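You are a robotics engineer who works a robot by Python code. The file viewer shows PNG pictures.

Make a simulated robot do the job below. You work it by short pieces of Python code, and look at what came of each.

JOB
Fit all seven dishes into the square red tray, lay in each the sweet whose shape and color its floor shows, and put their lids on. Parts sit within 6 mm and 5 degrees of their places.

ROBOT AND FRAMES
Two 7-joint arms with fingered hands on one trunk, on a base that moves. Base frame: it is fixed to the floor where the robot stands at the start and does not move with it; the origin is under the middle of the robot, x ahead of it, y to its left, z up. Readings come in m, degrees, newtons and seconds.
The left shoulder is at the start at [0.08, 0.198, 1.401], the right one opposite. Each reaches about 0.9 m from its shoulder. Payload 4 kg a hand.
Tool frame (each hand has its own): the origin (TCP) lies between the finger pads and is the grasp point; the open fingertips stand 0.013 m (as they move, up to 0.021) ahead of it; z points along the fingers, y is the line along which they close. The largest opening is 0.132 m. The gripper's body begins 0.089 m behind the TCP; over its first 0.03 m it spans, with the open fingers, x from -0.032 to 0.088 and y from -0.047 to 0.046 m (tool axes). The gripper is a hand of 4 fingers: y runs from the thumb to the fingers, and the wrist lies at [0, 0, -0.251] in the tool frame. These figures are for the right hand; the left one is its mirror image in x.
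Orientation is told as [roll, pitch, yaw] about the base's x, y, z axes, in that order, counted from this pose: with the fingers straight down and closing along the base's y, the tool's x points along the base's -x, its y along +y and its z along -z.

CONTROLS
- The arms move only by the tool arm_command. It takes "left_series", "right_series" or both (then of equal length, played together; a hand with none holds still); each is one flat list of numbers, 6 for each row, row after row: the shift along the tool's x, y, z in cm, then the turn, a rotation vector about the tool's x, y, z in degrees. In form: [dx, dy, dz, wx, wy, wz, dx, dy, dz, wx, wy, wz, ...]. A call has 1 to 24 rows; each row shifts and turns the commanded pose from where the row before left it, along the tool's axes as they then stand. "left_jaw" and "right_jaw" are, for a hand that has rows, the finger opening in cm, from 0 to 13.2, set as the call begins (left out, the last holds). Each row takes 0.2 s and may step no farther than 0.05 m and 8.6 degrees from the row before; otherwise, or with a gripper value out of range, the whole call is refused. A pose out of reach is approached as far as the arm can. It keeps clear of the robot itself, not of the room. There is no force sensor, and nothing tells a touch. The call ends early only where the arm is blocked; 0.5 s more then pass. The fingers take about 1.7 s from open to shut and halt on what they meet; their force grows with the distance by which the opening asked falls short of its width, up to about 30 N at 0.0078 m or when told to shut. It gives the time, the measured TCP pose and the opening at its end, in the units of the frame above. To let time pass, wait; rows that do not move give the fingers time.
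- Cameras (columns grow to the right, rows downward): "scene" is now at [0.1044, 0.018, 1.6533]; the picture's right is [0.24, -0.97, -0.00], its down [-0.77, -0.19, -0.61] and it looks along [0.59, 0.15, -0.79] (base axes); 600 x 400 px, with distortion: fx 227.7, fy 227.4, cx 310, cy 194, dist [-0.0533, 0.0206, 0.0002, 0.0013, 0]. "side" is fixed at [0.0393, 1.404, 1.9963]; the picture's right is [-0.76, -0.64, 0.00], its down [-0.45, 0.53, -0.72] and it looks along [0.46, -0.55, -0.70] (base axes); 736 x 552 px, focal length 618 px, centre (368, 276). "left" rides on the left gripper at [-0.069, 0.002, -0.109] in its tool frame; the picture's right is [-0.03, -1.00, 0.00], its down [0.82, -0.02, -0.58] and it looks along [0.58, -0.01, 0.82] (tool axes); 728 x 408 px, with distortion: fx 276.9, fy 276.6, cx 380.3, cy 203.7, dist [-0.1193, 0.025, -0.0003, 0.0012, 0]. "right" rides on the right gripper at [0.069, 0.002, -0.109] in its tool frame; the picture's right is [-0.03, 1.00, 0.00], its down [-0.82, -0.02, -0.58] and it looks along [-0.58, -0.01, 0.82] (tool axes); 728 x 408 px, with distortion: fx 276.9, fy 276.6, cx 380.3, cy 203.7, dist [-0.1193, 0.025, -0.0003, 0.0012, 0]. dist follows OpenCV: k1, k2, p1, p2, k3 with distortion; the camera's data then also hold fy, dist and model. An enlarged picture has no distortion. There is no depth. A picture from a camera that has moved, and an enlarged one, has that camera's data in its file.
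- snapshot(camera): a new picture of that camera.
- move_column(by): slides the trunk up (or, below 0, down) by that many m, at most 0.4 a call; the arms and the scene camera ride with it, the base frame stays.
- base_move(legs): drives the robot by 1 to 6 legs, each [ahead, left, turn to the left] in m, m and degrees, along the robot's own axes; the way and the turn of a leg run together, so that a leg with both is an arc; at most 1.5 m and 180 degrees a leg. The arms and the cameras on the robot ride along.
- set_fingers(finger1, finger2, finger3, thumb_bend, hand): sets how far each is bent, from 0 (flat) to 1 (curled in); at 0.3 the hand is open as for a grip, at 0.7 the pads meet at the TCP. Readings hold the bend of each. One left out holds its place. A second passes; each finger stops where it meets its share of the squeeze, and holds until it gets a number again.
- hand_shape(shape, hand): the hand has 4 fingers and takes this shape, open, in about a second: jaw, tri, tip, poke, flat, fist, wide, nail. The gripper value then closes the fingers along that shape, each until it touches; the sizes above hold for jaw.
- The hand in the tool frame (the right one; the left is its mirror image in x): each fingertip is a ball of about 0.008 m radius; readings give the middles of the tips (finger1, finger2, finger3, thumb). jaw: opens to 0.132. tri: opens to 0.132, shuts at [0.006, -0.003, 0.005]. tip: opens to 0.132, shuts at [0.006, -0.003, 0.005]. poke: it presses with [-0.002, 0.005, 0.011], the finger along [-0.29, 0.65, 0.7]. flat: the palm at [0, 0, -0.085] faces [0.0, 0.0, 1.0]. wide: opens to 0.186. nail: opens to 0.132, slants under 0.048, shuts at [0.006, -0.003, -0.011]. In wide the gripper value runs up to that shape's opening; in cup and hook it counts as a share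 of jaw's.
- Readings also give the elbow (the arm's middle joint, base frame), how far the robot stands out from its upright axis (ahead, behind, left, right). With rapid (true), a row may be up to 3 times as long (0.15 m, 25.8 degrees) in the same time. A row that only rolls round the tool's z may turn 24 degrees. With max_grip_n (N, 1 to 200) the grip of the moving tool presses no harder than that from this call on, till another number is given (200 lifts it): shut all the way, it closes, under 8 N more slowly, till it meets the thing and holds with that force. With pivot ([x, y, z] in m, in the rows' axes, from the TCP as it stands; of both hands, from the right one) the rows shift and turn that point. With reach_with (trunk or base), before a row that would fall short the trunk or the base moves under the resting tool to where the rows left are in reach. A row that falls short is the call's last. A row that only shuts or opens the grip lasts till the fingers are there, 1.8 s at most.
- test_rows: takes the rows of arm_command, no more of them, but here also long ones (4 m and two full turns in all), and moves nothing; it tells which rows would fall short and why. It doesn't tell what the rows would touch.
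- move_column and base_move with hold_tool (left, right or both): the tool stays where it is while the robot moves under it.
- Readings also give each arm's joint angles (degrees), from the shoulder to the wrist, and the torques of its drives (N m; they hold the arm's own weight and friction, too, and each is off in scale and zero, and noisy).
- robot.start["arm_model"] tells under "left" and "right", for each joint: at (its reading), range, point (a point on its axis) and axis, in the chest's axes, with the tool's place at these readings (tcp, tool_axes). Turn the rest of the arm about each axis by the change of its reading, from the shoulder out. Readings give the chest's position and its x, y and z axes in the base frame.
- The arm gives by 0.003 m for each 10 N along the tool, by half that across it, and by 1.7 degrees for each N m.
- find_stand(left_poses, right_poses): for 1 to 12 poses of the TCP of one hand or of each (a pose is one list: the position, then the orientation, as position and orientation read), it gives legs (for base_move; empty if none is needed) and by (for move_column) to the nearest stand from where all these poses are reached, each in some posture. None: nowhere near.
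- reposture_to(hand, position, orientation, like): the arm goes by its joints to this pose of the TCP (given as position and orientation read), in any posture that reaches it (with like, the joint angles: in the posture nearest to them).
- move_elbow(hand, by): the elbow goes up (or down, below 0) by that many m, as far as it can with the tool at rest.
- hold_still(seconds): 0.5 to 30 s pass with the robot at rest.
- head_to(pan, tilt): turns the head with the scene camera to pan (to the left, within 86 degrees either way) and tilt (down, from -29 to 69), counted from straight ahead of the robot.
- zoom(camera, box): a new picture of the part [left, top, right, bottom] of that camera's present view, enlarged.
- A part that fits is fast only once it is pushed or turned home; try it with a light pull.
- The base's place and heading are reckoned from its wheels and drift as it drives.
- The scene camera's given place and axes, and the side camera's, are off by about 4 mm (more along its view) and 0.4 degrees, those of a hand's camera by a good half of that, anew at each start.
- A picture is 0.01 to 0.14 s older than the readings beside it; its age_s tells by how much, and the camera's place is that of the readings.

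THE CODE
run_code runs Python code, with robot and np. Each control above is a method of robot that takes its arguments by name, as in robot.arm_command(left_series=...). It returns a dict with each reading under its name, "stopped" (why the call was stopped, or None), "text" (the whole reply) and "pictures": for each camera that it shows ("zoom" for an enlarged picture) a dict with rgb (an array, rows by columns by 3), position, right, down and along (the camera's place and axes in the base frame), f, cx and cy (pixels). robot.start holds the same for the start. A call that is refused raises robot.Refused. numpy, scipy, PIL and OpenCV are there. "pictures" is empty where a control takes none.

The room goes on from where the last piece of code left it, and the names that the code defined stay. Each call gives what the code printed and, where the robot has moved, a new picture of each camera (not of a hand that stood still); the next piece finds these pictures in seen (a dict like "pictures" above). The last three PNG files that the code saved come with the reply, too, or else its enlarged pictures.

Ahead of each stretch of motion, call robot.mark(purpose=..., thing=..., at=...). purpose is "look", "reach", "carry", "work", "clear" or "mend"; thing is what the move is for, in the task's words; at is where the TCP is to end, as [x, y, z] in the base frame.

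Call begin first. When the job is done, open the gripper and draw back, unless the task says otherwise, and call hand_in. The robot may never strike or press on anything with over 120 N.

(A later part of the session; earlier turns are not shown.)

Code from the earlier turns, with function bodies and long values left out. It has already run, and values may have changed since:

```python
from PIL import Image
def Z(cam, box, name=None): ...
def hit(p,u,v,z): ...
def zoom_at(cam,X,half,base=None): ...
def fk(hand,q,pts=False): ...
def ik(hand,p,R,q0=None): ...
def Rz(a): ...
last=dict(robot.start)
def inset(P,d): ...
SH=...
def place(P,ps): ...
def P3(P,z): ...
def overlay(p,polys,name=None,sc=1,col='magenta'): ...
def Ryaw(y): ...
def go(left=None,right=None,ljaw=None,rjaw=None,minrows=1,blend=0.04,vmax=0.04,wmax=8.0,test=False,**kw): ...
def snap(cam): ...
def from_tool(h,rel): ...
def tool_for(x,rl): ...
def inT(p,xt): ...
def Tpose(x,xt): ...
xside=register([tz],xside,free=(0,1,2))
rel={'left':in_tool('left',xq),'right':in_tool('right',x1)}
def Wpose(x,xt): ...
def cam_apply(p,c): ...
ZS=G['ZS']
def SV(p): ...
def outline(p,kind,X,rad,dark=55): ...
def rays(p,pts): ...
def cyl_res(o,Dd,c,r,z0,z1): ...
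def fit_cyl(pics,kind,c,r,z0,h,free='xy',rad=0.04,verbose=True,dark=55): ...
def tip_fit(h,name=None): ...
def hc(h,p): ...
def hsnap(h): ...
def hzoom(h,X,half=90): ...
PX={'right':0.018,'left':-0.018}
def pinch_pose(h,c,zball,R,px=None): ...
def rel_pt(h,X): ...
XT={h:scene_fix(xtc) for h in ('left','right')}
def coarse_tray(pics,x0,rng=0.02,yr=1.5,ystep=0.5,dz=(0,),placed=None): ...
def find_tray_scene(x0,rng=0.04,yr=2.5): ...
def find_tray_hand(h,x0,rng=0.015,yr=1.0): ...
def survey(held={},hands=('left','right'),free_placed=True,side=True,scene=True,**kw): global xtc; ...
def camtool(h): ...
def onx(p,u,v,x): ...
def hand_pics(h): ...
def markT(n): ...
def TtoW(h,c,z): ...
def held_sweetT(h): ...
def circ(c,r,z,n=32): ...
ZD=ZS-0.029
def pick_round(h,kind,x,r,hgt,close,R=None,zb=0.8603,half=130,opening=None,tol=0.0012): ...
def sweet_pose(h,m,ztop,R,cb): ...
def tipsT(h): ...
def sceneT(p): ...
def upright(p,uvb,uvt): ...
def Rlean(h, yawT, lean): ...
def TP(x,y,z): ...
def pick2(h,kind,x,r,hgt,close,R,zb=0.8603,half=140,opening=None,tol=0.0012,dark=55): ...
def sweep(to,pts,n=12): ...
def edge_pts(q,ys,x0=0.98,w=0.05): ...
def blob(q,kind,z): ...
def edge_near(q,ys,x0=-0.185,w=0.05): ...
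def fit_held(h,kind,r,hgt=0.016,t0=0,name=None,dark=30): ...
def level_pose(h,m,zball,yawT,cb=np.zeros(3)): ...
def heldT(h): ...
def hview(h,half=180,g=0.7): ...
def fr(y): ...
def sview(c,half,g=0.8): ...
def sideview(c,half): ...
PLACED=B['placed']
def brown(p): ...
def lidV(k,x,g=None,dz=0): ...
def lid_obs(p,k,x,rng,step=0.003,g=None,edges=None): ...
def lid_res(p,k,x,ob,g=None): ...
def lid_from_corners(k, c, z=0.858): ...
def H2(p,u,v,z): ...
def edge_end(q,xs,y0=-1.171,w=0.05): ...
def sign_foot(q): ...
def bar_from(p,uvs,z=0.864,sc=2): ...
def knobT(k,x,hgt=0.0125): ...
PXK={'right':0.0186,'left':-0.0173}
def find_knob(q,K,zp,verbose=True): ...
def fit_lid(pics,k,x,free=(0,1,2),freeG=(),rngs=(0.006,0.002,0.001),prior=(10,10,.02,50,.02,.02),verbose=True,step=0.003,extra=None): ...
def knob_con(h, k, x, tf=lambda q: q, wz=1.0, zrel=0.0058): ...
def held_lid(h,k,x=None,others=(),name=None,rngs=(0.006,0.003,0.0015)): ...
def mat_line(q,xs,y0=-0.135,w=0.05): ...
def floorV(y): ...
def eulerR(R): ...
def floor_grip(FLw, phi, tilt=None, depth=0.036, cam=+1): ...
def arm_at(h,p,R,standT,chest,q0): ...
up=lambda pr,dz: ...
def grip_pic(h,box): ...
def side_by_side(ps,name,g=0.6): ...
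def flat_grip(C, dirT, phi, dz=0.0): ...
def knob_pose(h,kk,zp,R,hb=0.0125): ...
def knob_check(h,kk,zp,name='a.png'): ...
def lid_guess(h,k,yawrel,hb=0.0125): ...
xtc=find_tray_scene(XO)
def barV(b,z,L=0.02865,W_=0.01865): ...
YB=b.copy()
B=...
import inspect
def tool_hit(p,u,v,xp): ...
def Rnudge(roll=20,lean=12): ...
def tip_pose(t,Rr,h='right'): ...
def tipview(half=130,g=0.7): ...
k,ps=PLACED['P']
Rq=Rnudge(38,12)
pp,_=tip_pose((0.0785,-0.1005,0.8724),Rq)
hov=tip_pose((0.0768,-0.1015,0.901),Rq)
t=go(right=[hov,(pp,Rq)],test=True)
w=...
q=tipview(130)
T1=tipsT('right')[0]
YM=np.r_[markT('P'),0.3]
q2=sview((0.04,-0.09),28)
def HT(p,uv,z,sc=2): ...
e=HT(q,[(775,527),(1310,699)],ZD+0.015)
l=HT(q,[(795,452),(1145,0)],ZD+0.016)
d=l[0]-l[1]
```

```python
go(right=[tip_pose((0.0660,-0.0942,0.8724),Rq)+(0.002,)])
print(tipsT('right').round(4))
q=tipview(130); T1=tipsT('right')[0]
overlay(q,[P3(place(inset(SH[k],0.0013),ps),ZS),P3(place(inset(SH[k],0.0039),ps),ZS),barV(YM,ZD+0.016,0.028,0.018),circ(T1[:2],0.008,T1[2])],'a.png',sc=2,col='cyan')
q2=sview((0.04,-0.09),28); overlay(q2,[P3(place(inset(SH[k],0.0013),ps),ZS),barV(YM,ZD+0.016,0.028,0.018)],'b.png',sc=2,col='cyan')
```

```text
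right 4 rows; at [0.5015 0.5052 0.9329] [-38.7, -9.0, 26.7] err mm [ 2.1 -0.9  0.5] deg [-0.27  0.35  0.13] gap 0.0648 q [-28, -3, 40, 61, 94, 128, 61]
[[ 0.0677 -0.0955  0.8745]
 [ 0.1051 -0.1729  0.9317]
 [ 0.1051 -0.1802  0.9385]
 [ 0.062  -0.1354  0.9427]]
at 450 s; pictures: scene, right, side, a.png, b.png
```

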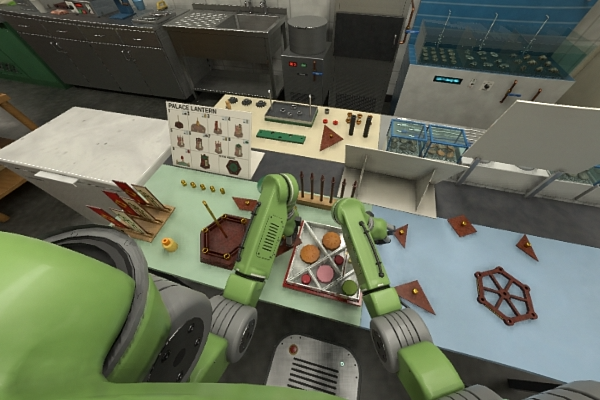

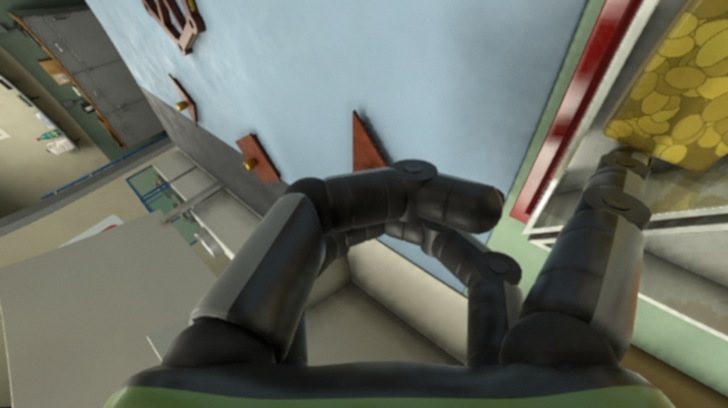

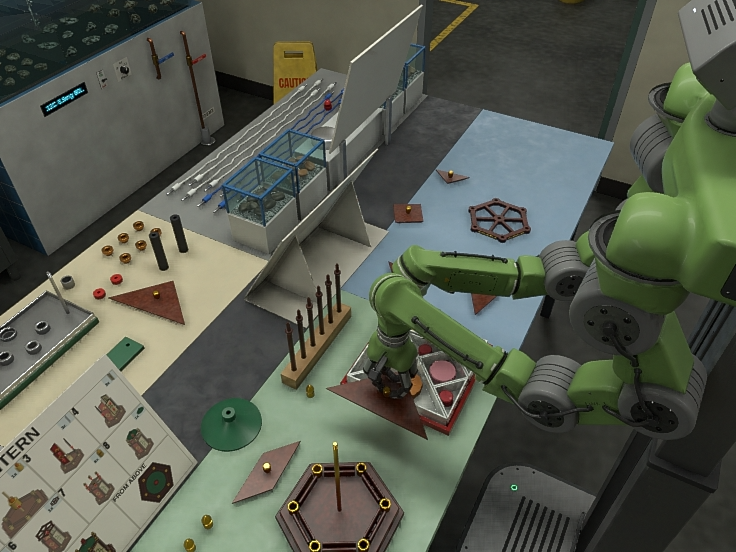

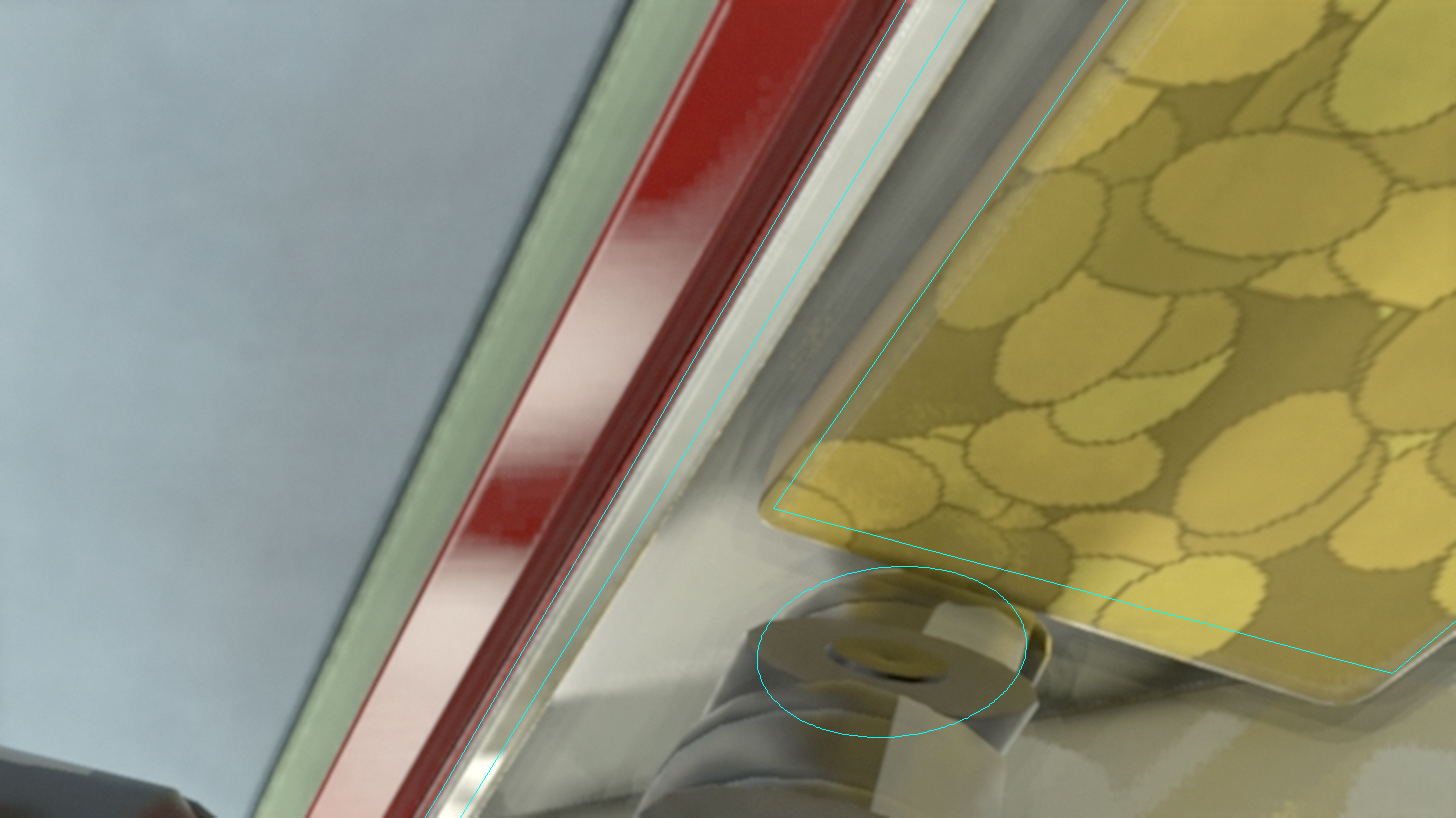

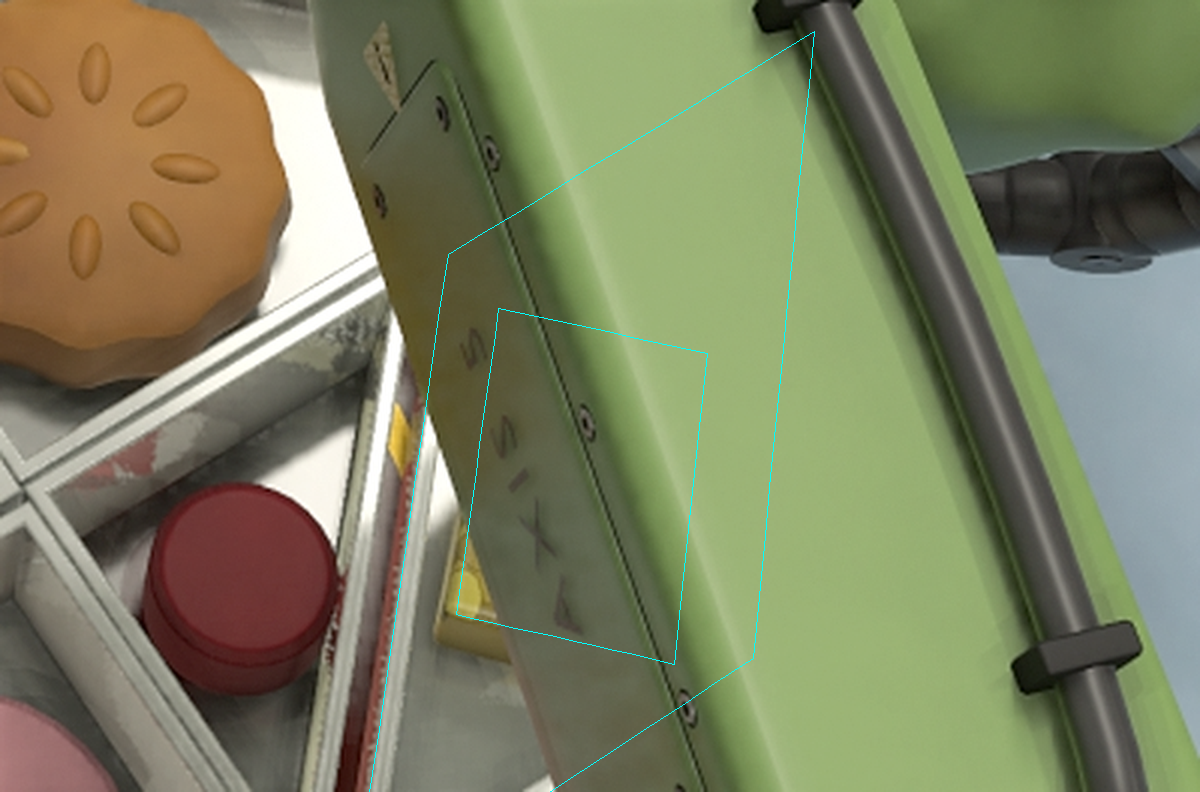

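```python
e=HT(q,[(782,531),(1310,701)],ZD+0.015); l=HT(q,[(800,456),(1152,0)],ZD+0.016); w_=HT(q,[(480,812),(995,0)],ZS)
print(e.round(4),l.round(4),w_.round(4))
for d,o in ((e[1]-e[0],90),(l[0]-l[1],0),(w_[0]-w_[1],0)): print(round(np.degrees(np.arctan2(d[1],d[0]))-o,2))
qq=cam_apply(inT(hc('right',Z('right',[560,0,728,94])),XT['right']),B['cams']['right']); qq['rgb']=(255*(qq['rgb']/255.)**0.7).astype(np.uint8)
overlay(qq,[P3(place(inset(SH[k],0.0039),ps),ZS),barV(YM,ZD+0.016,0.028,0.018),barV(YM,ZD,0.028,0.018)],'a.png',sc=2,col='cyan')
```

```text
[[ 0.0598 -0.1069]
 [ 0.0614 -0.0739]] [[ 0.0533 -0.109 ]
 [ 0.0228 -0.1075]] [[ 0.0857 -0.1152]
 [ 0.0212 -0.1154]]
-2.82
-2.77
0.18
at 450 s; pictures: a.png
```

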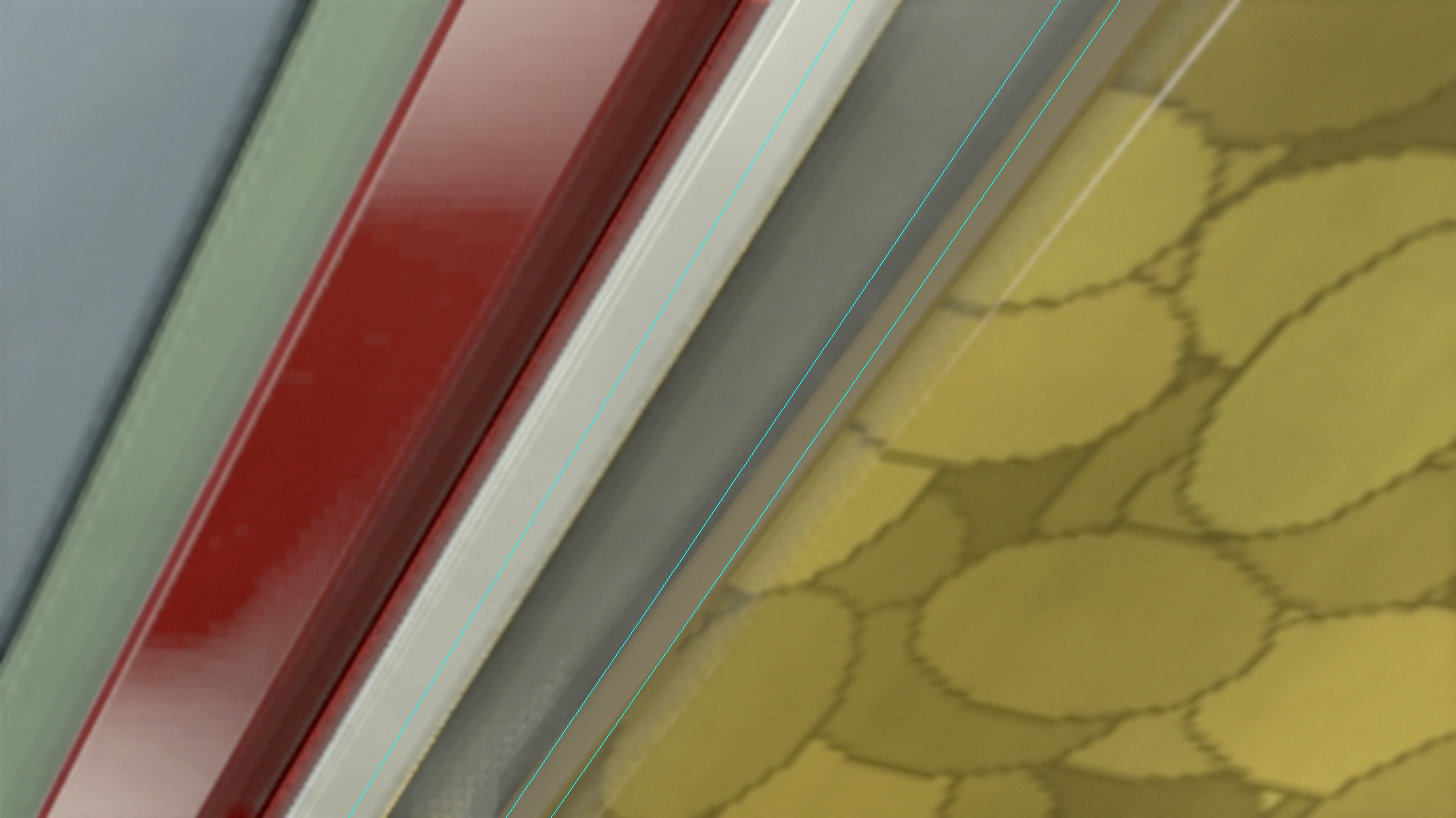

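```python
qa=inT(hc('right',Z('right',[150,40,470,219])),XT['right']); qa['rgb']=(255*(qa['rgb']/255.)**0.7).astype(np.uint8); Image.fromarray(qa['rgb']).resize((1456,816),Image.LANCZOS).save('a.png')
snap('scene'); qb=cam_apply(inT(Z('scene',[380,200,560,320]),xtc),B['cams']['scene']); Image.fromarray(qb['rgb']).resize((1200,800),Image.LANCZOS).save('b.png')
xl=held_lid('left','L',name='c.png'); print(Tpose(xl,XT['left']).round(4)); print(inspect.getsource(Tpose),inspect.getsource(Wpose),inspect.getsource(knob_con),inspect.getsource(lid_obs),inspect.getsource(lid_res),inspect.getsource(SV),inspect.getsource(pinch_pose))
```

```text
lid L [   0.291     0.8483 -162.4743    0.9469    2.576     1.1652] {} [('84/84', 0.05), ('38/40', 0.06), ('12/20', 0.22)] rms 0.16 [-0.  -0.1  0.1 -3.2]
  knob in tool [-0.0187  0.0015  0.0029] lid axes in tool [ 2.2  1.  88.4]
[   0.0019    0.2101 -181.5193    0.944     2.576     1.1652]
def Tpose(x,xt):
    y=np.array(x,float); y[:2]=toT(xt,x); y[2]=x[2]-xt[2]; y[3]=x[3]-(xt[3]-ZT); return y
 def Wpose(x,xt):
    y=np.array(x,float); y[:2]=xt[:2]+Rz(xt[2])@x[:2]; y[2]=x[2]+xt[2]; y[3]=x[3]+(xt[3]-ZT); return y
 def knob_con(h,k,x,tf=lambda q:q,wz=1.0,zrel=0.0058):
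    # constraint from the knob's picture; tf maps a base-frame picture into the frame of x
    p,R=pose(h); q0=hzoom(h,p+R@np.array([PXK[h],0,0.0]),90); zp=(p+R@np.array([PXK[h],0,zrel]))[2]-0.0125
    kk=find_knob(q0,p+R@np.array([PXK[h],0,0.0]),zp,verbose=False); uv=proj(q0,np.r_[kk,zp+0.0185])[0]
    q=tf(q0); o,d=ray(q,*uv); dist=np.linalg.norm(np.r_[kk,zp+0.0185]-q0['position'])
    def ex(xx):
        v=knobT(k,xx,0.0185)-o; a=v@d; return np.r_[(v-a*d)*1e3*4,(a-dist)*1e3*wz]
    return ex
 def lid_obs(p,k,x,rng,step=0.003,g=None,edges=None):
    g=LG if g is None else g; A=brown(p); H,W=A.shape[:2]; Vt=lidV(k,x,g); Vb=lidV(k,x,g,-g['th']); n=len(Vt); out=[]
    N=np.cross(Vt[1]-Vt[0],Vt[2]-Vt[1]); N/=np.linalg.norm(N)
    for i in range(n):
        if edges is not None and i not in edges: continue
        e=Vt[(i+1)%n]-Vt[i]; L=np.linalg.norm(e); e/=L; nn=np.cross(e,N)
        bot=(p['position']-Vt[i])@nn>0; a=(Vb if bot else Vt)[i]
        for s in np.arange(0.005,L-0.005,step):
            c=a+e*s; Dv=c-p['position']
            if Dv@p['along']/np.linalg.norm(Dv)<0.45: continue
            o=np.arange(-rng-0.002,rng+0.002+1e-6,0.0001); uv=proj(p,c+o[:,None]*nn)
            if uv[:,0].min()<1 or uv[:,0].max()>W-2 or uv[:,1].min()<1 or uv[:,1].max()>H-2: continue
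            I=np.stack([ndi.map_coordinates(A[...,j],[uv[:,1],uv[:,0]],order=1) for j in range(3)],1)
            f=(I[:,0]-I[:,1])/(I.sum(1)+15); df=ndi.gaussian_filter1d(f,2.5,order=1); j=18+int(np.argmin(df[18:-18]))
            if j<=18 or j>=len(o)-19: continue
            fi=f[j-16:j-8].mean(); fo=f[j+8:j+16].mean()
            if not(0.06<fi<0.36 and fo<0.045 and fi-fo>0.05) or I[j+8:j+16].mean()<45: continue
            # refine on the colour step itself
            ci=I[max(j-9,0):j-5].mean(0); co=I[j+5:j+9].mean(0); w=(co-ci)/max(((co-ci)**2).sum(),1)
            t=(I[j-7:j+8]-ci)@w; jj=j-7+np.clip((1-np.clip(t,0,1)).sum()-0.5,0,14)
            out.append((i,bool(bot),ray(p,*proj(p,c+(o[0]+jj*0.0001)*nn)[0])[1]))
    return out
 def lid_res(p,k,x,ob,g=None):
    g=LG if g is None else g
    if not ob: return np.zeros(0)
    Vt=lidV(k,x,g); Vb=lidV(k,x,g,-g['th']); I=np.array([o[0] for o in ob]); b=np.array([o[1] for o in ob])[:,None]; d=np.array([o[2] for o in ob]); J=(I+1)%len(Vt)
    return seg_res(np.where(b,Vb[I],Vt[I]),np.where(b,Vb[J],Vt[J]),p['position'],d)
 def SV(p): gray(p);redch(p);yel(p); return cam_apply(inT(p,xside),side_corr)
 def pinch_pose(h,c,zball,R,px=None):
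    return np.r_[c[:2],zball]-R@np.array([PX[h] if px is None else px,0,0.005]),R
at 450 s; pictures: a.png, b.png, c.png
```

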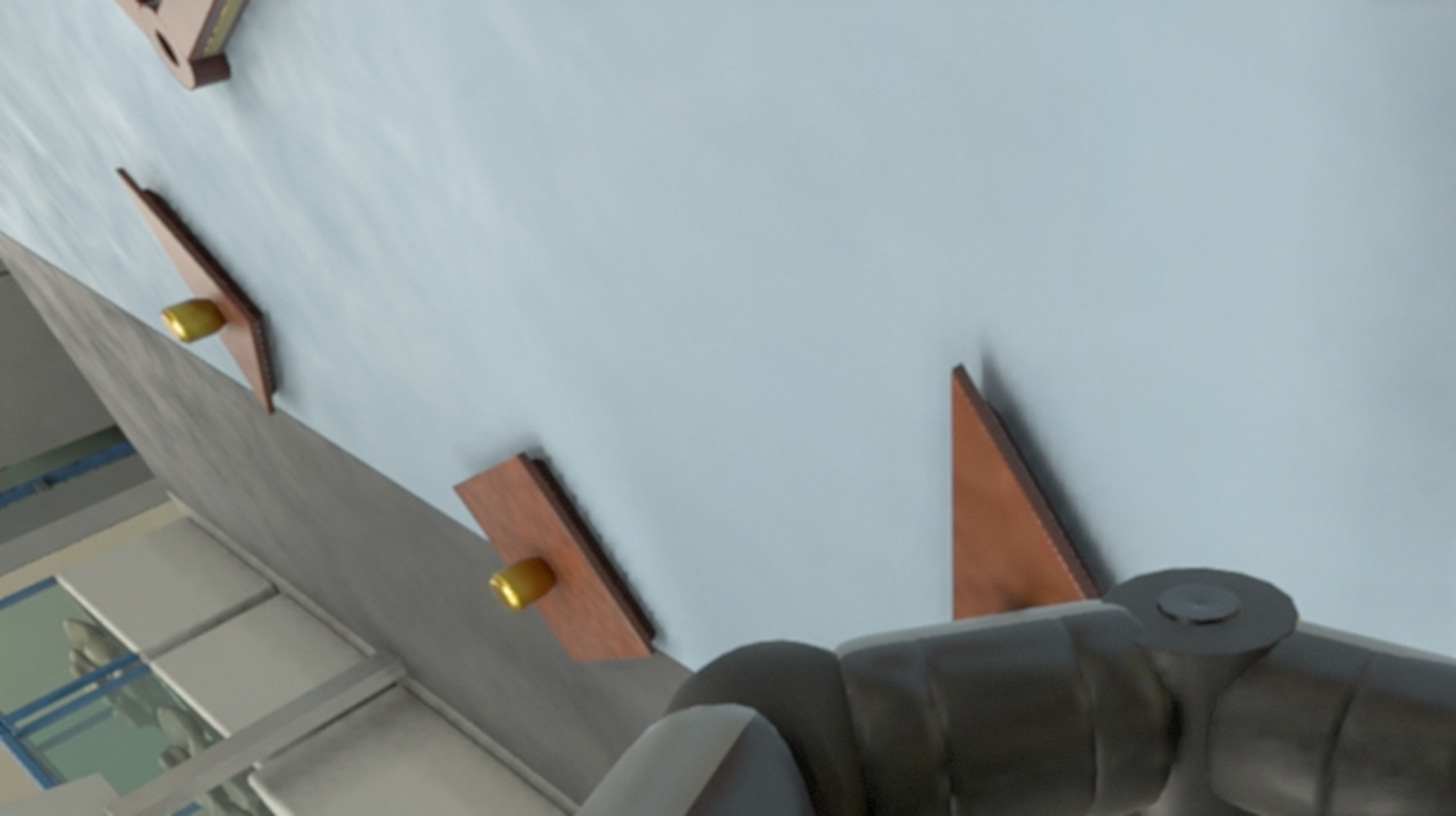

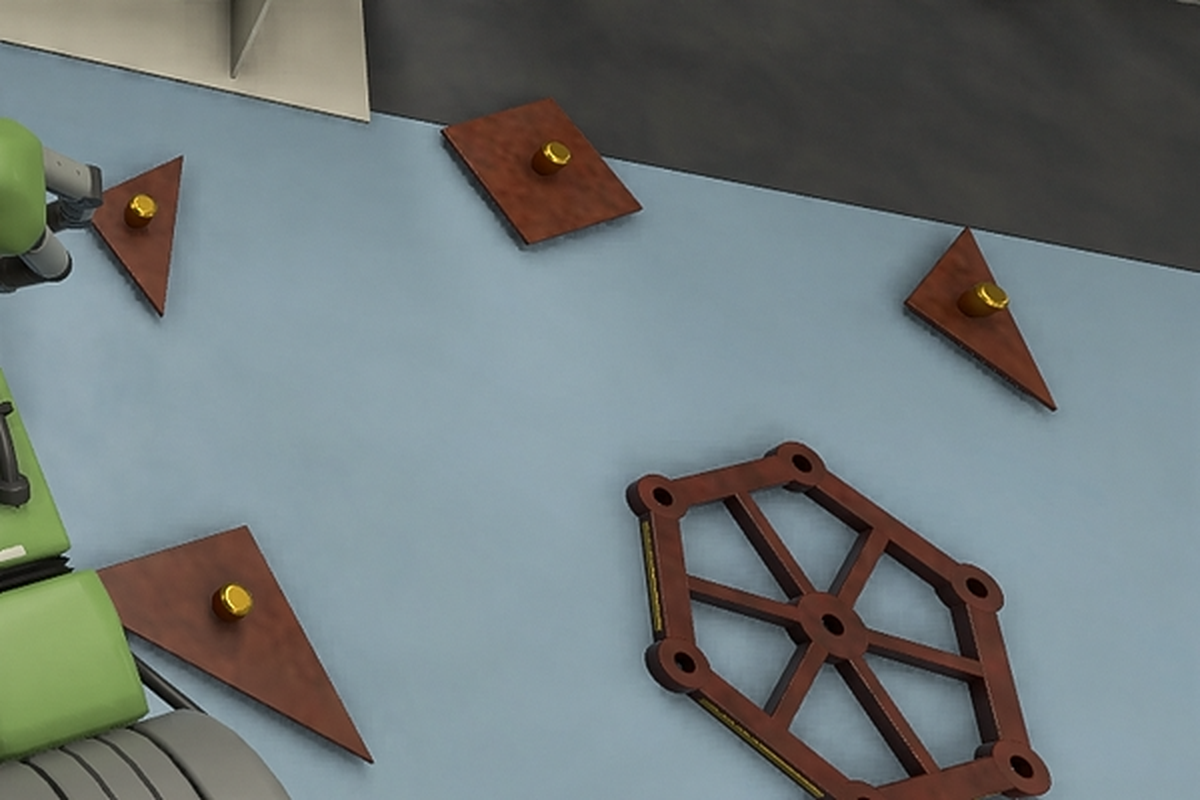

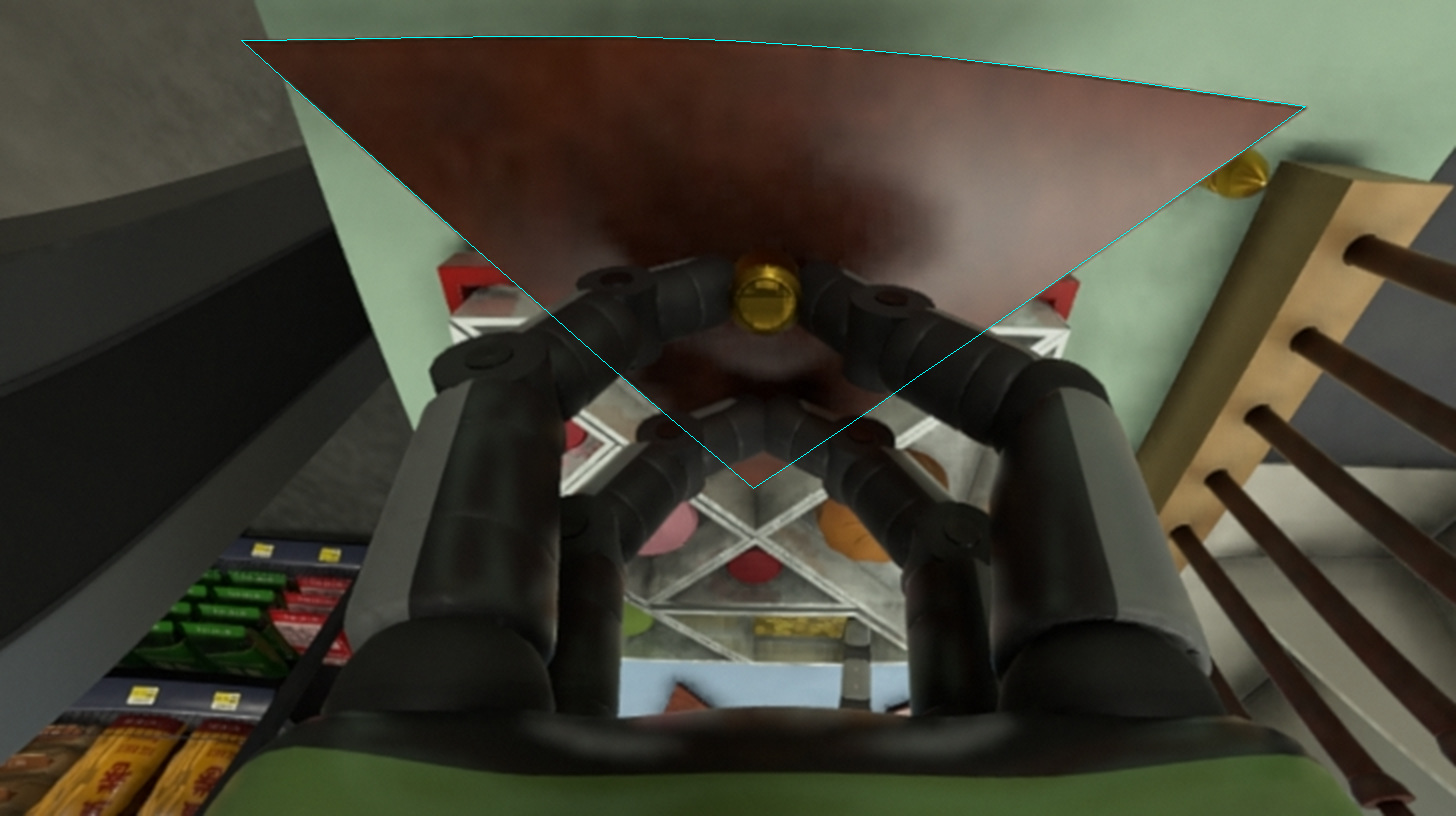

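```python
TL={}
zl=0.859
c=HT(qb,[(182,156),(162,315)],zl); print(c.round(4))
# order of SH: hyp end 1, hyp end 2, apex (counter-clockwise)
TL['s1']=('S',lid_from_corners('S',HT(qb,[(162,315),(182,156),(82,202)],zl),zl))
TL['s2']=('S',lid_from_corners('S',HT(qb,[(1055,408),(967,228),(905,302)],zl),zl))
TL['q']=('Q',lid_from_corners('Q',HT(qb,[(526,244),(641,208),(550,98),(442,131)],zl),zl))
TL['m']=('M',np.r_[-0.0805,-0.2877,-106.1,zl,0,0])
for n,(k_,x) in TL.items():
    x=fit_lid([qb],k_,x,rngs=(0.006,0.003,0.002)); TL[n]=(k_,x); print(n,knobT(k_,x).round(4))
overlay(qb,[lidV(*v) for v in TL.values()],'a.png',sc=2,col='cyan')
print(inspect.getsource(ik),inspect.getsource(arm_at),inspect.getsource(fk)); print(PX,PXK)
```

```text
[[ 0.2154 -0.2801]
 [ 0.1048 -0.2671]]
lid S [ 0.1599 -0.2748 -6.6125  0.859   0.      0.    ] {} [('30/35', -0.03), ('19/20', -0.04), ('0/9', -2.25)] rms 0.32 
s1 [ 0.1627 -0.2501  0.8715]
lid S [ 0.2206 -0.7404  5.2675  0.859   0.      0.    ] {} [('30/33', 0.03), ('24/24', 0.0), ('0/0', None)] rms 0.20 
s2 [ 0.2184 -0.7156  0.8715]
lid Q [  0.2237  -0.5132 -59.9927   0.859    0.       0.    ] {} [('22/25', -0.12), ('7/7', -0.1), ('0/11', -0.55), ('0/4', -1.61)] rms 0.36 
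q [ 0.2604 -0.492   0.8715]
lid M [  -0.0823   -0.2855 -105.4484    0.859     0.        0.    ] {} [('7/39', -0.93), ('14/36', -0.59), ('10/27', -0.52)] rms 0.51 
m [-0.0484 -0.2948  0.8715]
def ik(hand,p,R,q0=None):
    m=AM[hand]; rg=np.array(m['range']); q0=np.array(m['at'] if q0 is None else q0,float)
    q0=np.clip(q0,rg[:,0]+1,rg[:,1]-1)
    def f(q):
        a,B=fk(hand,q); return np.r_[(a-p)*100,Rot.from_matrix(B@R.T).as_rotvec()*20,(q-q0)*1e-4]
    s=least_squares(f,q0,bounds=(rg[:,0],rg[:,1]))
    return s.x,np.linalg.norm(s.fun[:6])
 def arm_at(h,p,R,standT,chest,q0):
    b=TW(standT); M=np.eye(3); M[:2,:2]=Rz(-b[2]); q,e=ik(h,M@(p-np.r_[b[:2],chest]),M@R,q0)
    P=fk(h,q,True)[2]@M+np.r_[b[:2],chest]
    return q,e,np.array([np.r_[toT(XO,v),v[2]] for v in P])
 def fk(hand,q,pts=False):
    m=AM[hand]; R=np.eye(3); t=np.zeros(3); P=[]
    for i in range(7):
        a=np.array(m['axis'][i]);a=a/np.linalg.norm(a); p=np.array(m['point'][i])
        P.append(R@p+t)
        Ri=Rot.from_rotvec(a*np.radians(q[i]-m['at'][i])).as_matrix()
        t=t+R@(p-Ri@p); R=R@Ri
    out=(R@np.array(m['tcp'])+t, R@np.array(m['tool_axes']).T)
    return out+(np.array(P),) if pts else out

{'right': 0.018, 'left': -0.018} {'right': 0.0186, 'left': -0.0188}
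at 450 s; pictures: a.png
```

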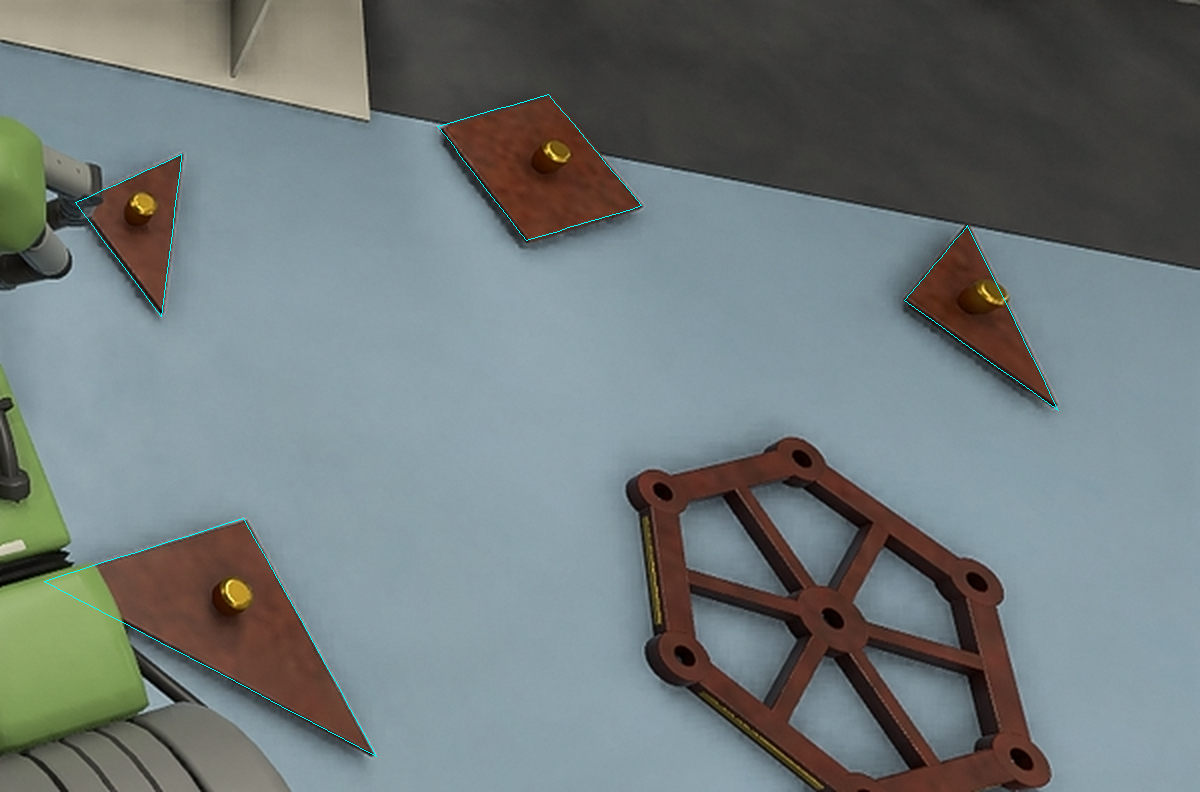

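```python
def tool_T(h,x,xt_=None):
    # tool pose that puts the held lid at x (tray frame)
    xt_=XT[h] if xt_ is None else xt_; x=np.array(x,float); x[[0,1,3]]-=B['cams'][h][:3]
    return tool_for(Wpose(x,xt_),rel[h])
def lid_at(n,dz=0.0): k,ps=PLACED[n]; return np.r_[ps,ZS+0.003+dz,0,0]
def TPh(h,x,y,z): return np.r_[XT[h][:2]+Rz(XT[h][2])@(np.array([x,y])-B['cams'][h][:2]),z]
print(B['cams'])
k1=knobT(*TL['s1']); R1=Ryaw(XT['right'][2]-3.0)
g1=knob_pose('right',k1[:2],0.8595,R1); h1=(g1[0]+[0,0,0.028],R1)
hl=tool_T('left',lid_at('Lleft',0.0055+0.012)); print(hl[0],eulerR(hl[1]))
robot.mark(purpose='clear',thing='yellow sweet',at=[float(v) for v in tip_pose((0.072,-0.099,0.915),Rq)[0]])
go(right=[tip_pose((0.0715,-0.0975,0.876),Rq)+(0.008,),tip_pose((0.072,-0.099,0.915),Rq)],blend=0.003)
wl=[(hl[0]+np.r_[Rz(XT['left'][2])@[0,0.02],0.022],hl[1]),hl+(0.015,)]
wr=[(h1[0]+[0,0,0.05],R1),h1]
t=go(left=wl,right=wr,test=True)
```

```text
{'side': array([-0.0011,  0.0004,  0.0009,  0.0234, -0.0518, -0.0203]), 'scene': array([-0.0015, -0.0021, -0.004 ,  0.1725, -0.1925, -0.019 ]), 'right': array([-0.0015,  0.0011, -0.0005, -0.2064, -0.4138, -0.1668])}
Traceback (most recent call last):
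  File "code186", line 10, in <module>
    hl=tool_T('left',lid_at('Lleft',0.0055+0.012)); print(hl[0],eulerR(hl[1]))
  File "code186", line 3, in tool_T
    xt_=XT[h] if xt_ is None else xt_; x=np.array(x,float); x[[0,1,3]]-=B['cams'][h][:3]
                                                                        ~~~~~~~~~^^^
KeyError: 'left'
at 450 s; pictures: none, as the robot has not moved
```

```python
CAM=dict(B['cams']); XTl0=XT['left'].copy(); xtc0=xtc.copy()
Bn=survey(hands=('left',),free_placed=False)
print(XTl0,XT['left'],xtc0,xtc,Bn['cams'])
ims=[overlay(p,[P3(place(inset(SH[k_],0.0013),ps_),ZS) for k_,ps_ in PLACED.values()]+[P3(place(inset(SH[k_],0.0039),ps_),ZS) for k_,ps_ in PLACED.values()],n_,sc=2,col='cyan') for p,n_ in zip([Bn['views']['left'][2],Bn['views']['scene'][0]],['a.png','b.png'])]
```

```text
  side [-1.55 -0.01  0.86  0.04 -0.07 -0.01] edge 29/29, Lfar 29/30, M 8/8, Q 53/53, Si 25/25, Lleft 64/64, P 4/4, Sb 56/56
  scene [-1.36 -0.05 -3.14  0.02 -0.16 -0.02] edge 41/41, ring 1/3, Lfar 82/83, M 42/44, Q 66/66, Si 54/54, Lleft 111/111, P 23/23, Sb 56/56
  left [ 0.96 -0.3   0.18  0.06  0.15 -0.14] edge 10/10, Lfar 51/53, M 39/39, Q 33/33, Si 56/56, Lleft 60/60, P 66/67, Sb 16/16
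  Lfar off mm/deg [0.46 2.15 0.16]
  M off mm/deg [ 0.24  0.33 -0.21]
  Q off mm/deg [ 0.5  -0.05 -0.05]
  Si off mm/deg [ 1.07  2.58 -0.11]
  Lleft off mm/deg [ 0.05 -0.13  0.18]
  P off mm/deg [-0.15 -0.41  0.32]
  Sb off mm/deg [ 0.84 -1.21  0.41]
[ 0.3578  0.649  19.045   0.8533] [ 0.3578  0.6491 19.0421  0.8533] [ 0.3607  0.641  18.9317  0.8555] [ 0.3606  0.6411 18.9573  0.8555] {'side': array([-0.0015, -0.    ,  0.0009,  0.0414, -0.0743, -0.0148]), 'scene': array([-0.0014, -0.0001, -0.0031,  0.0209, -0.1646, -0.02  ]), 'left': array([ 0.001 , -0.0003,  0.0002,  0.0579,  0.1493, -0.1376])}
at 450 s; pictures: a.png, b.png
```

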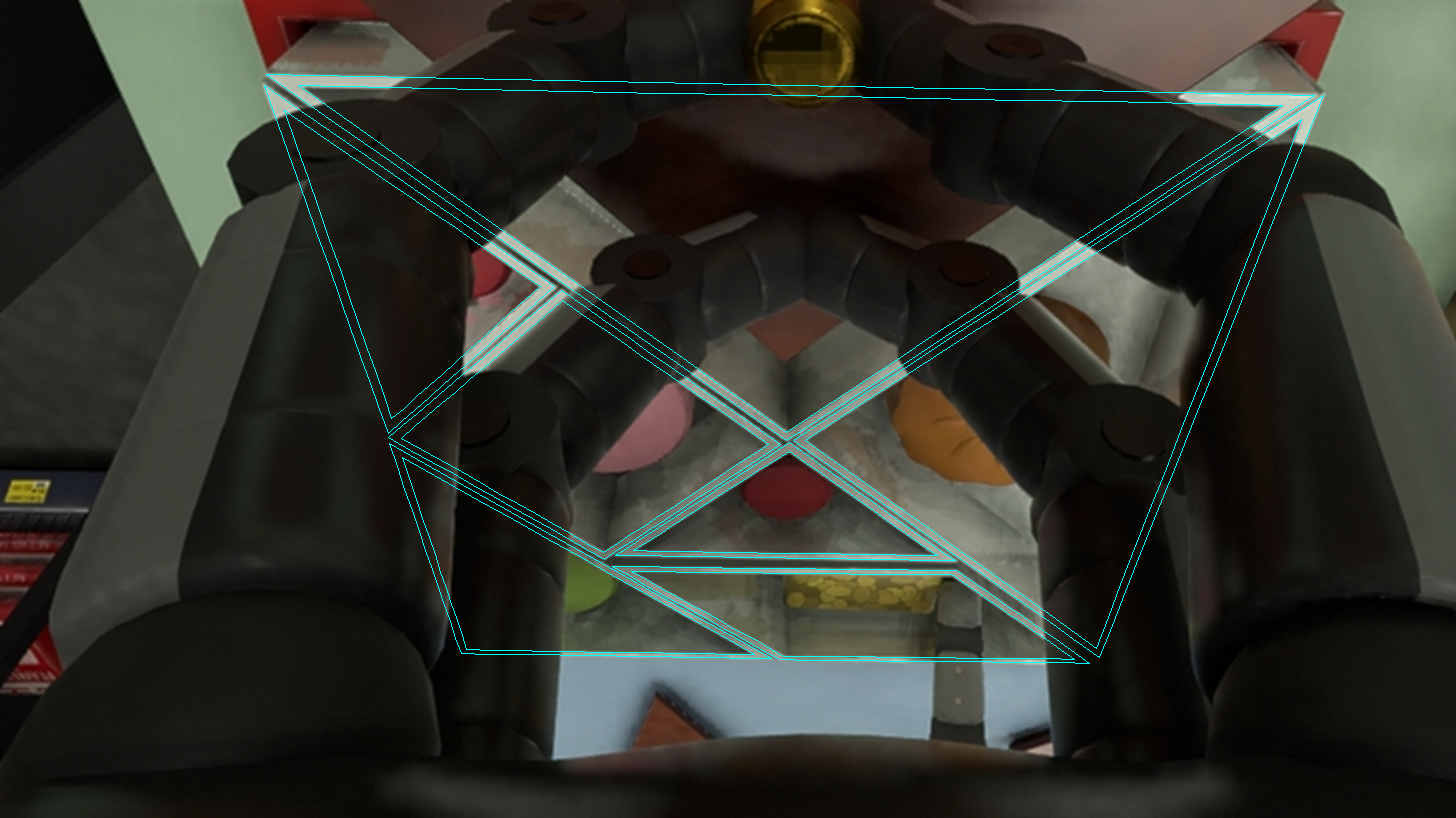

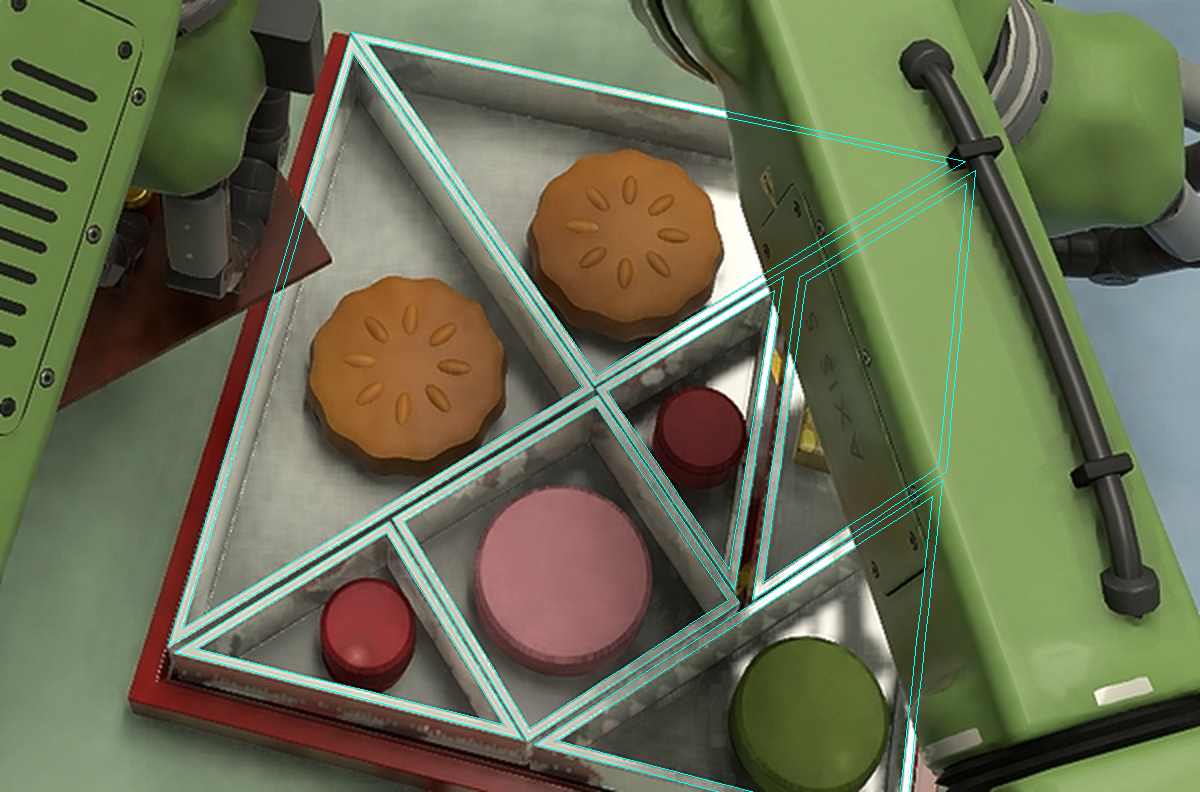

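```python
B['cams']={**B['cams'],'right':CAM['right']}
xl=held_lid('left','L')
hl=tool_T('left',lid_at('Lleft',0.0055+0.012)); print(hl[0],eulerR(hl[1]))
robot.mark(purpose='clear',thing='yellow sweet',at=[float(v) for v in tip_pose((0.072,-0.099,0.915),Rq)[0]])
go(right=[tip_pose((0.0715,-0.0975,0.876),Rq)+(0.008,),tip_pose((0.072,-0.099,0.915),Rq)],blend=0.003)
wl=[(hl[0]+np.r_[Rz(XT['left'][2])@[0,0.02],0.022],hl[1]),hl+(0.015,)]
wr=[(h1[0]+[0,0,0.05],R1),h1]
t=go(left=wl,right=wr,test=True)
```

```text
lid L [   0.291     0.8483 -162.4747    0.9469    2.5463    1.1897] {} [('84/84', 0.05), ('38/40', 0.06), ('15/21', 0.27)] rms 0.16 [ 0.  -0.2  0.1 -3.2]
  knob in tool [-0.0187  0.0015  0.0028] lid axes in tool [ 2.2  1.  88.4]
Traceback (most recent call last):
  File "code188", line 3, in <module>
    hl=tool_T('left',lid_at('Lleft',0.0055+0.012)); print(hl[0],eulerR(hl[1]))
  File "code186", line 3, in tool_T
    xt_=XT[h] if xt_ is None else xt_; x=np.array(x,float); x[[0,1,3]]-=B['cams'][h][:3]
                                                                        ~~~~~~~~~^^^
KeyError: 'left'
at 450 s; pictures: 1049_zoom.png, 1050_zoom.png, 1051_zoom.png
```

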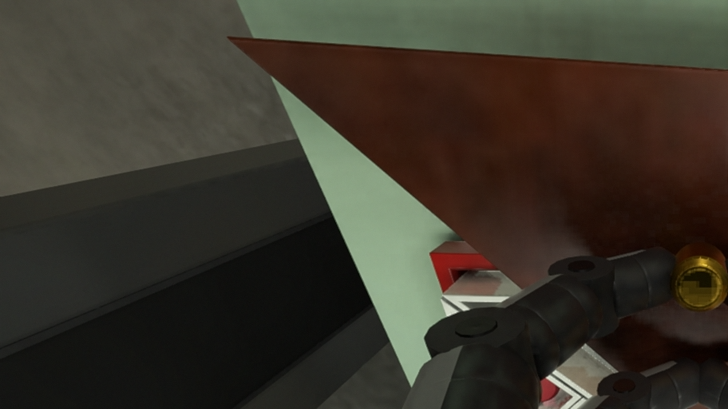

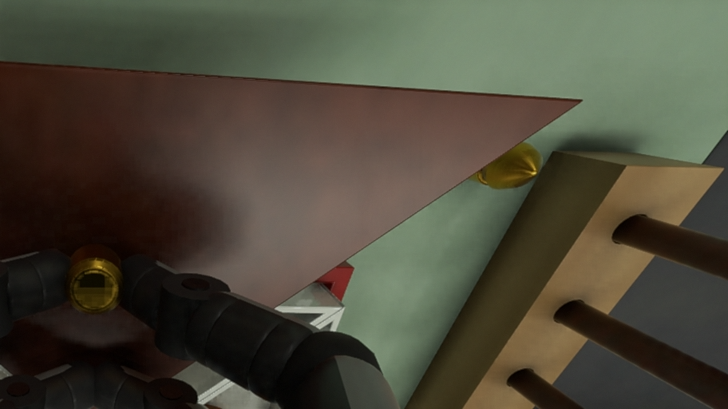

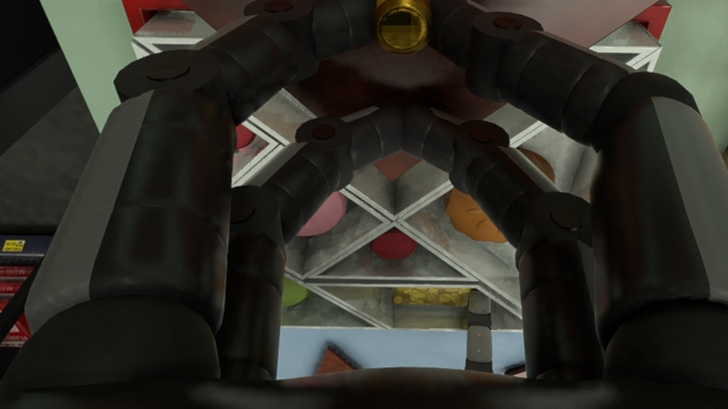

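```python
B=Bn; B['cams']['right']=CAM['right']
def held_T(h,k,name=None,side_half=85,scene=True,side=True,wz=1.0,rngs=(0.004,0.002,0.0015)):
    # held lid in the tray frame from the hand, scene and side cameras
    c=B['cams'][h]; tf=lambda p:cam_apply(inT(p,XT[h]),c)
    xb=from_tool(h,rel[h]); x=Tpose(xb,XT[h]); x[[0,1,3]]+=c[:3]; x0=x.copy()
    ex=knob_con(h,k,xb,tf=tf,wz=wz); pics=[tf(p) for p in hand_pics(h)]; K=knobT(k,x); oth=[]
    if scene: snap('scene'); oth.append(sview(K,45,1.0))
    if side: oth.append(cam_apply(SV(zoom_at('side',np.r_[xside[:2]+Rz(xside[2])@K[:2],K[2]],side_half)),B['cams']['side']))
    x=fit_lid(pics+oth,k,x,free=(0,1,2,3,4,5),rngs=rngs,prior=(10,10,.05,10,.03,.03),extra=ex); print('  expected',x0.round(4))
    for p in oth: 
        ob=lid_obs(p,k,x,0.002); r=lid_res(p,k,x,ob)*1e3; E=np.array([o[0] for o in ob]); print('   ',[(int((E==i).sum()),round(float(np.median(r[E==i])),2)) for i in set(E)])
    return x,oth,pics
x,oth,pics=held_T('left','L',wz=0.3)
for p,n in zip(oth,['a.png','b.png']): overlay(p,[lidV('L',x)],n,sc=2,col='cyan')
```

```text
lid L [   0.0026    0.21   -181.6921    0.9456    1.7829    1.0746] {} [('129/159', -0.13), ('47/89', -0.33), ('46/58', -0.15)] rms 0.34 [ 0.5 -1.5  0.7 -1.1]
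  expected [   0.0029    0.2098 -181.5168    0.9443    2.5463    1.1897]
    [(23, -1.01), (9, -0.76)]
    [(75, -0.35), (22, -0.4), (28, -0.21)]
at 450 s; pictures: a.png, b.png
```

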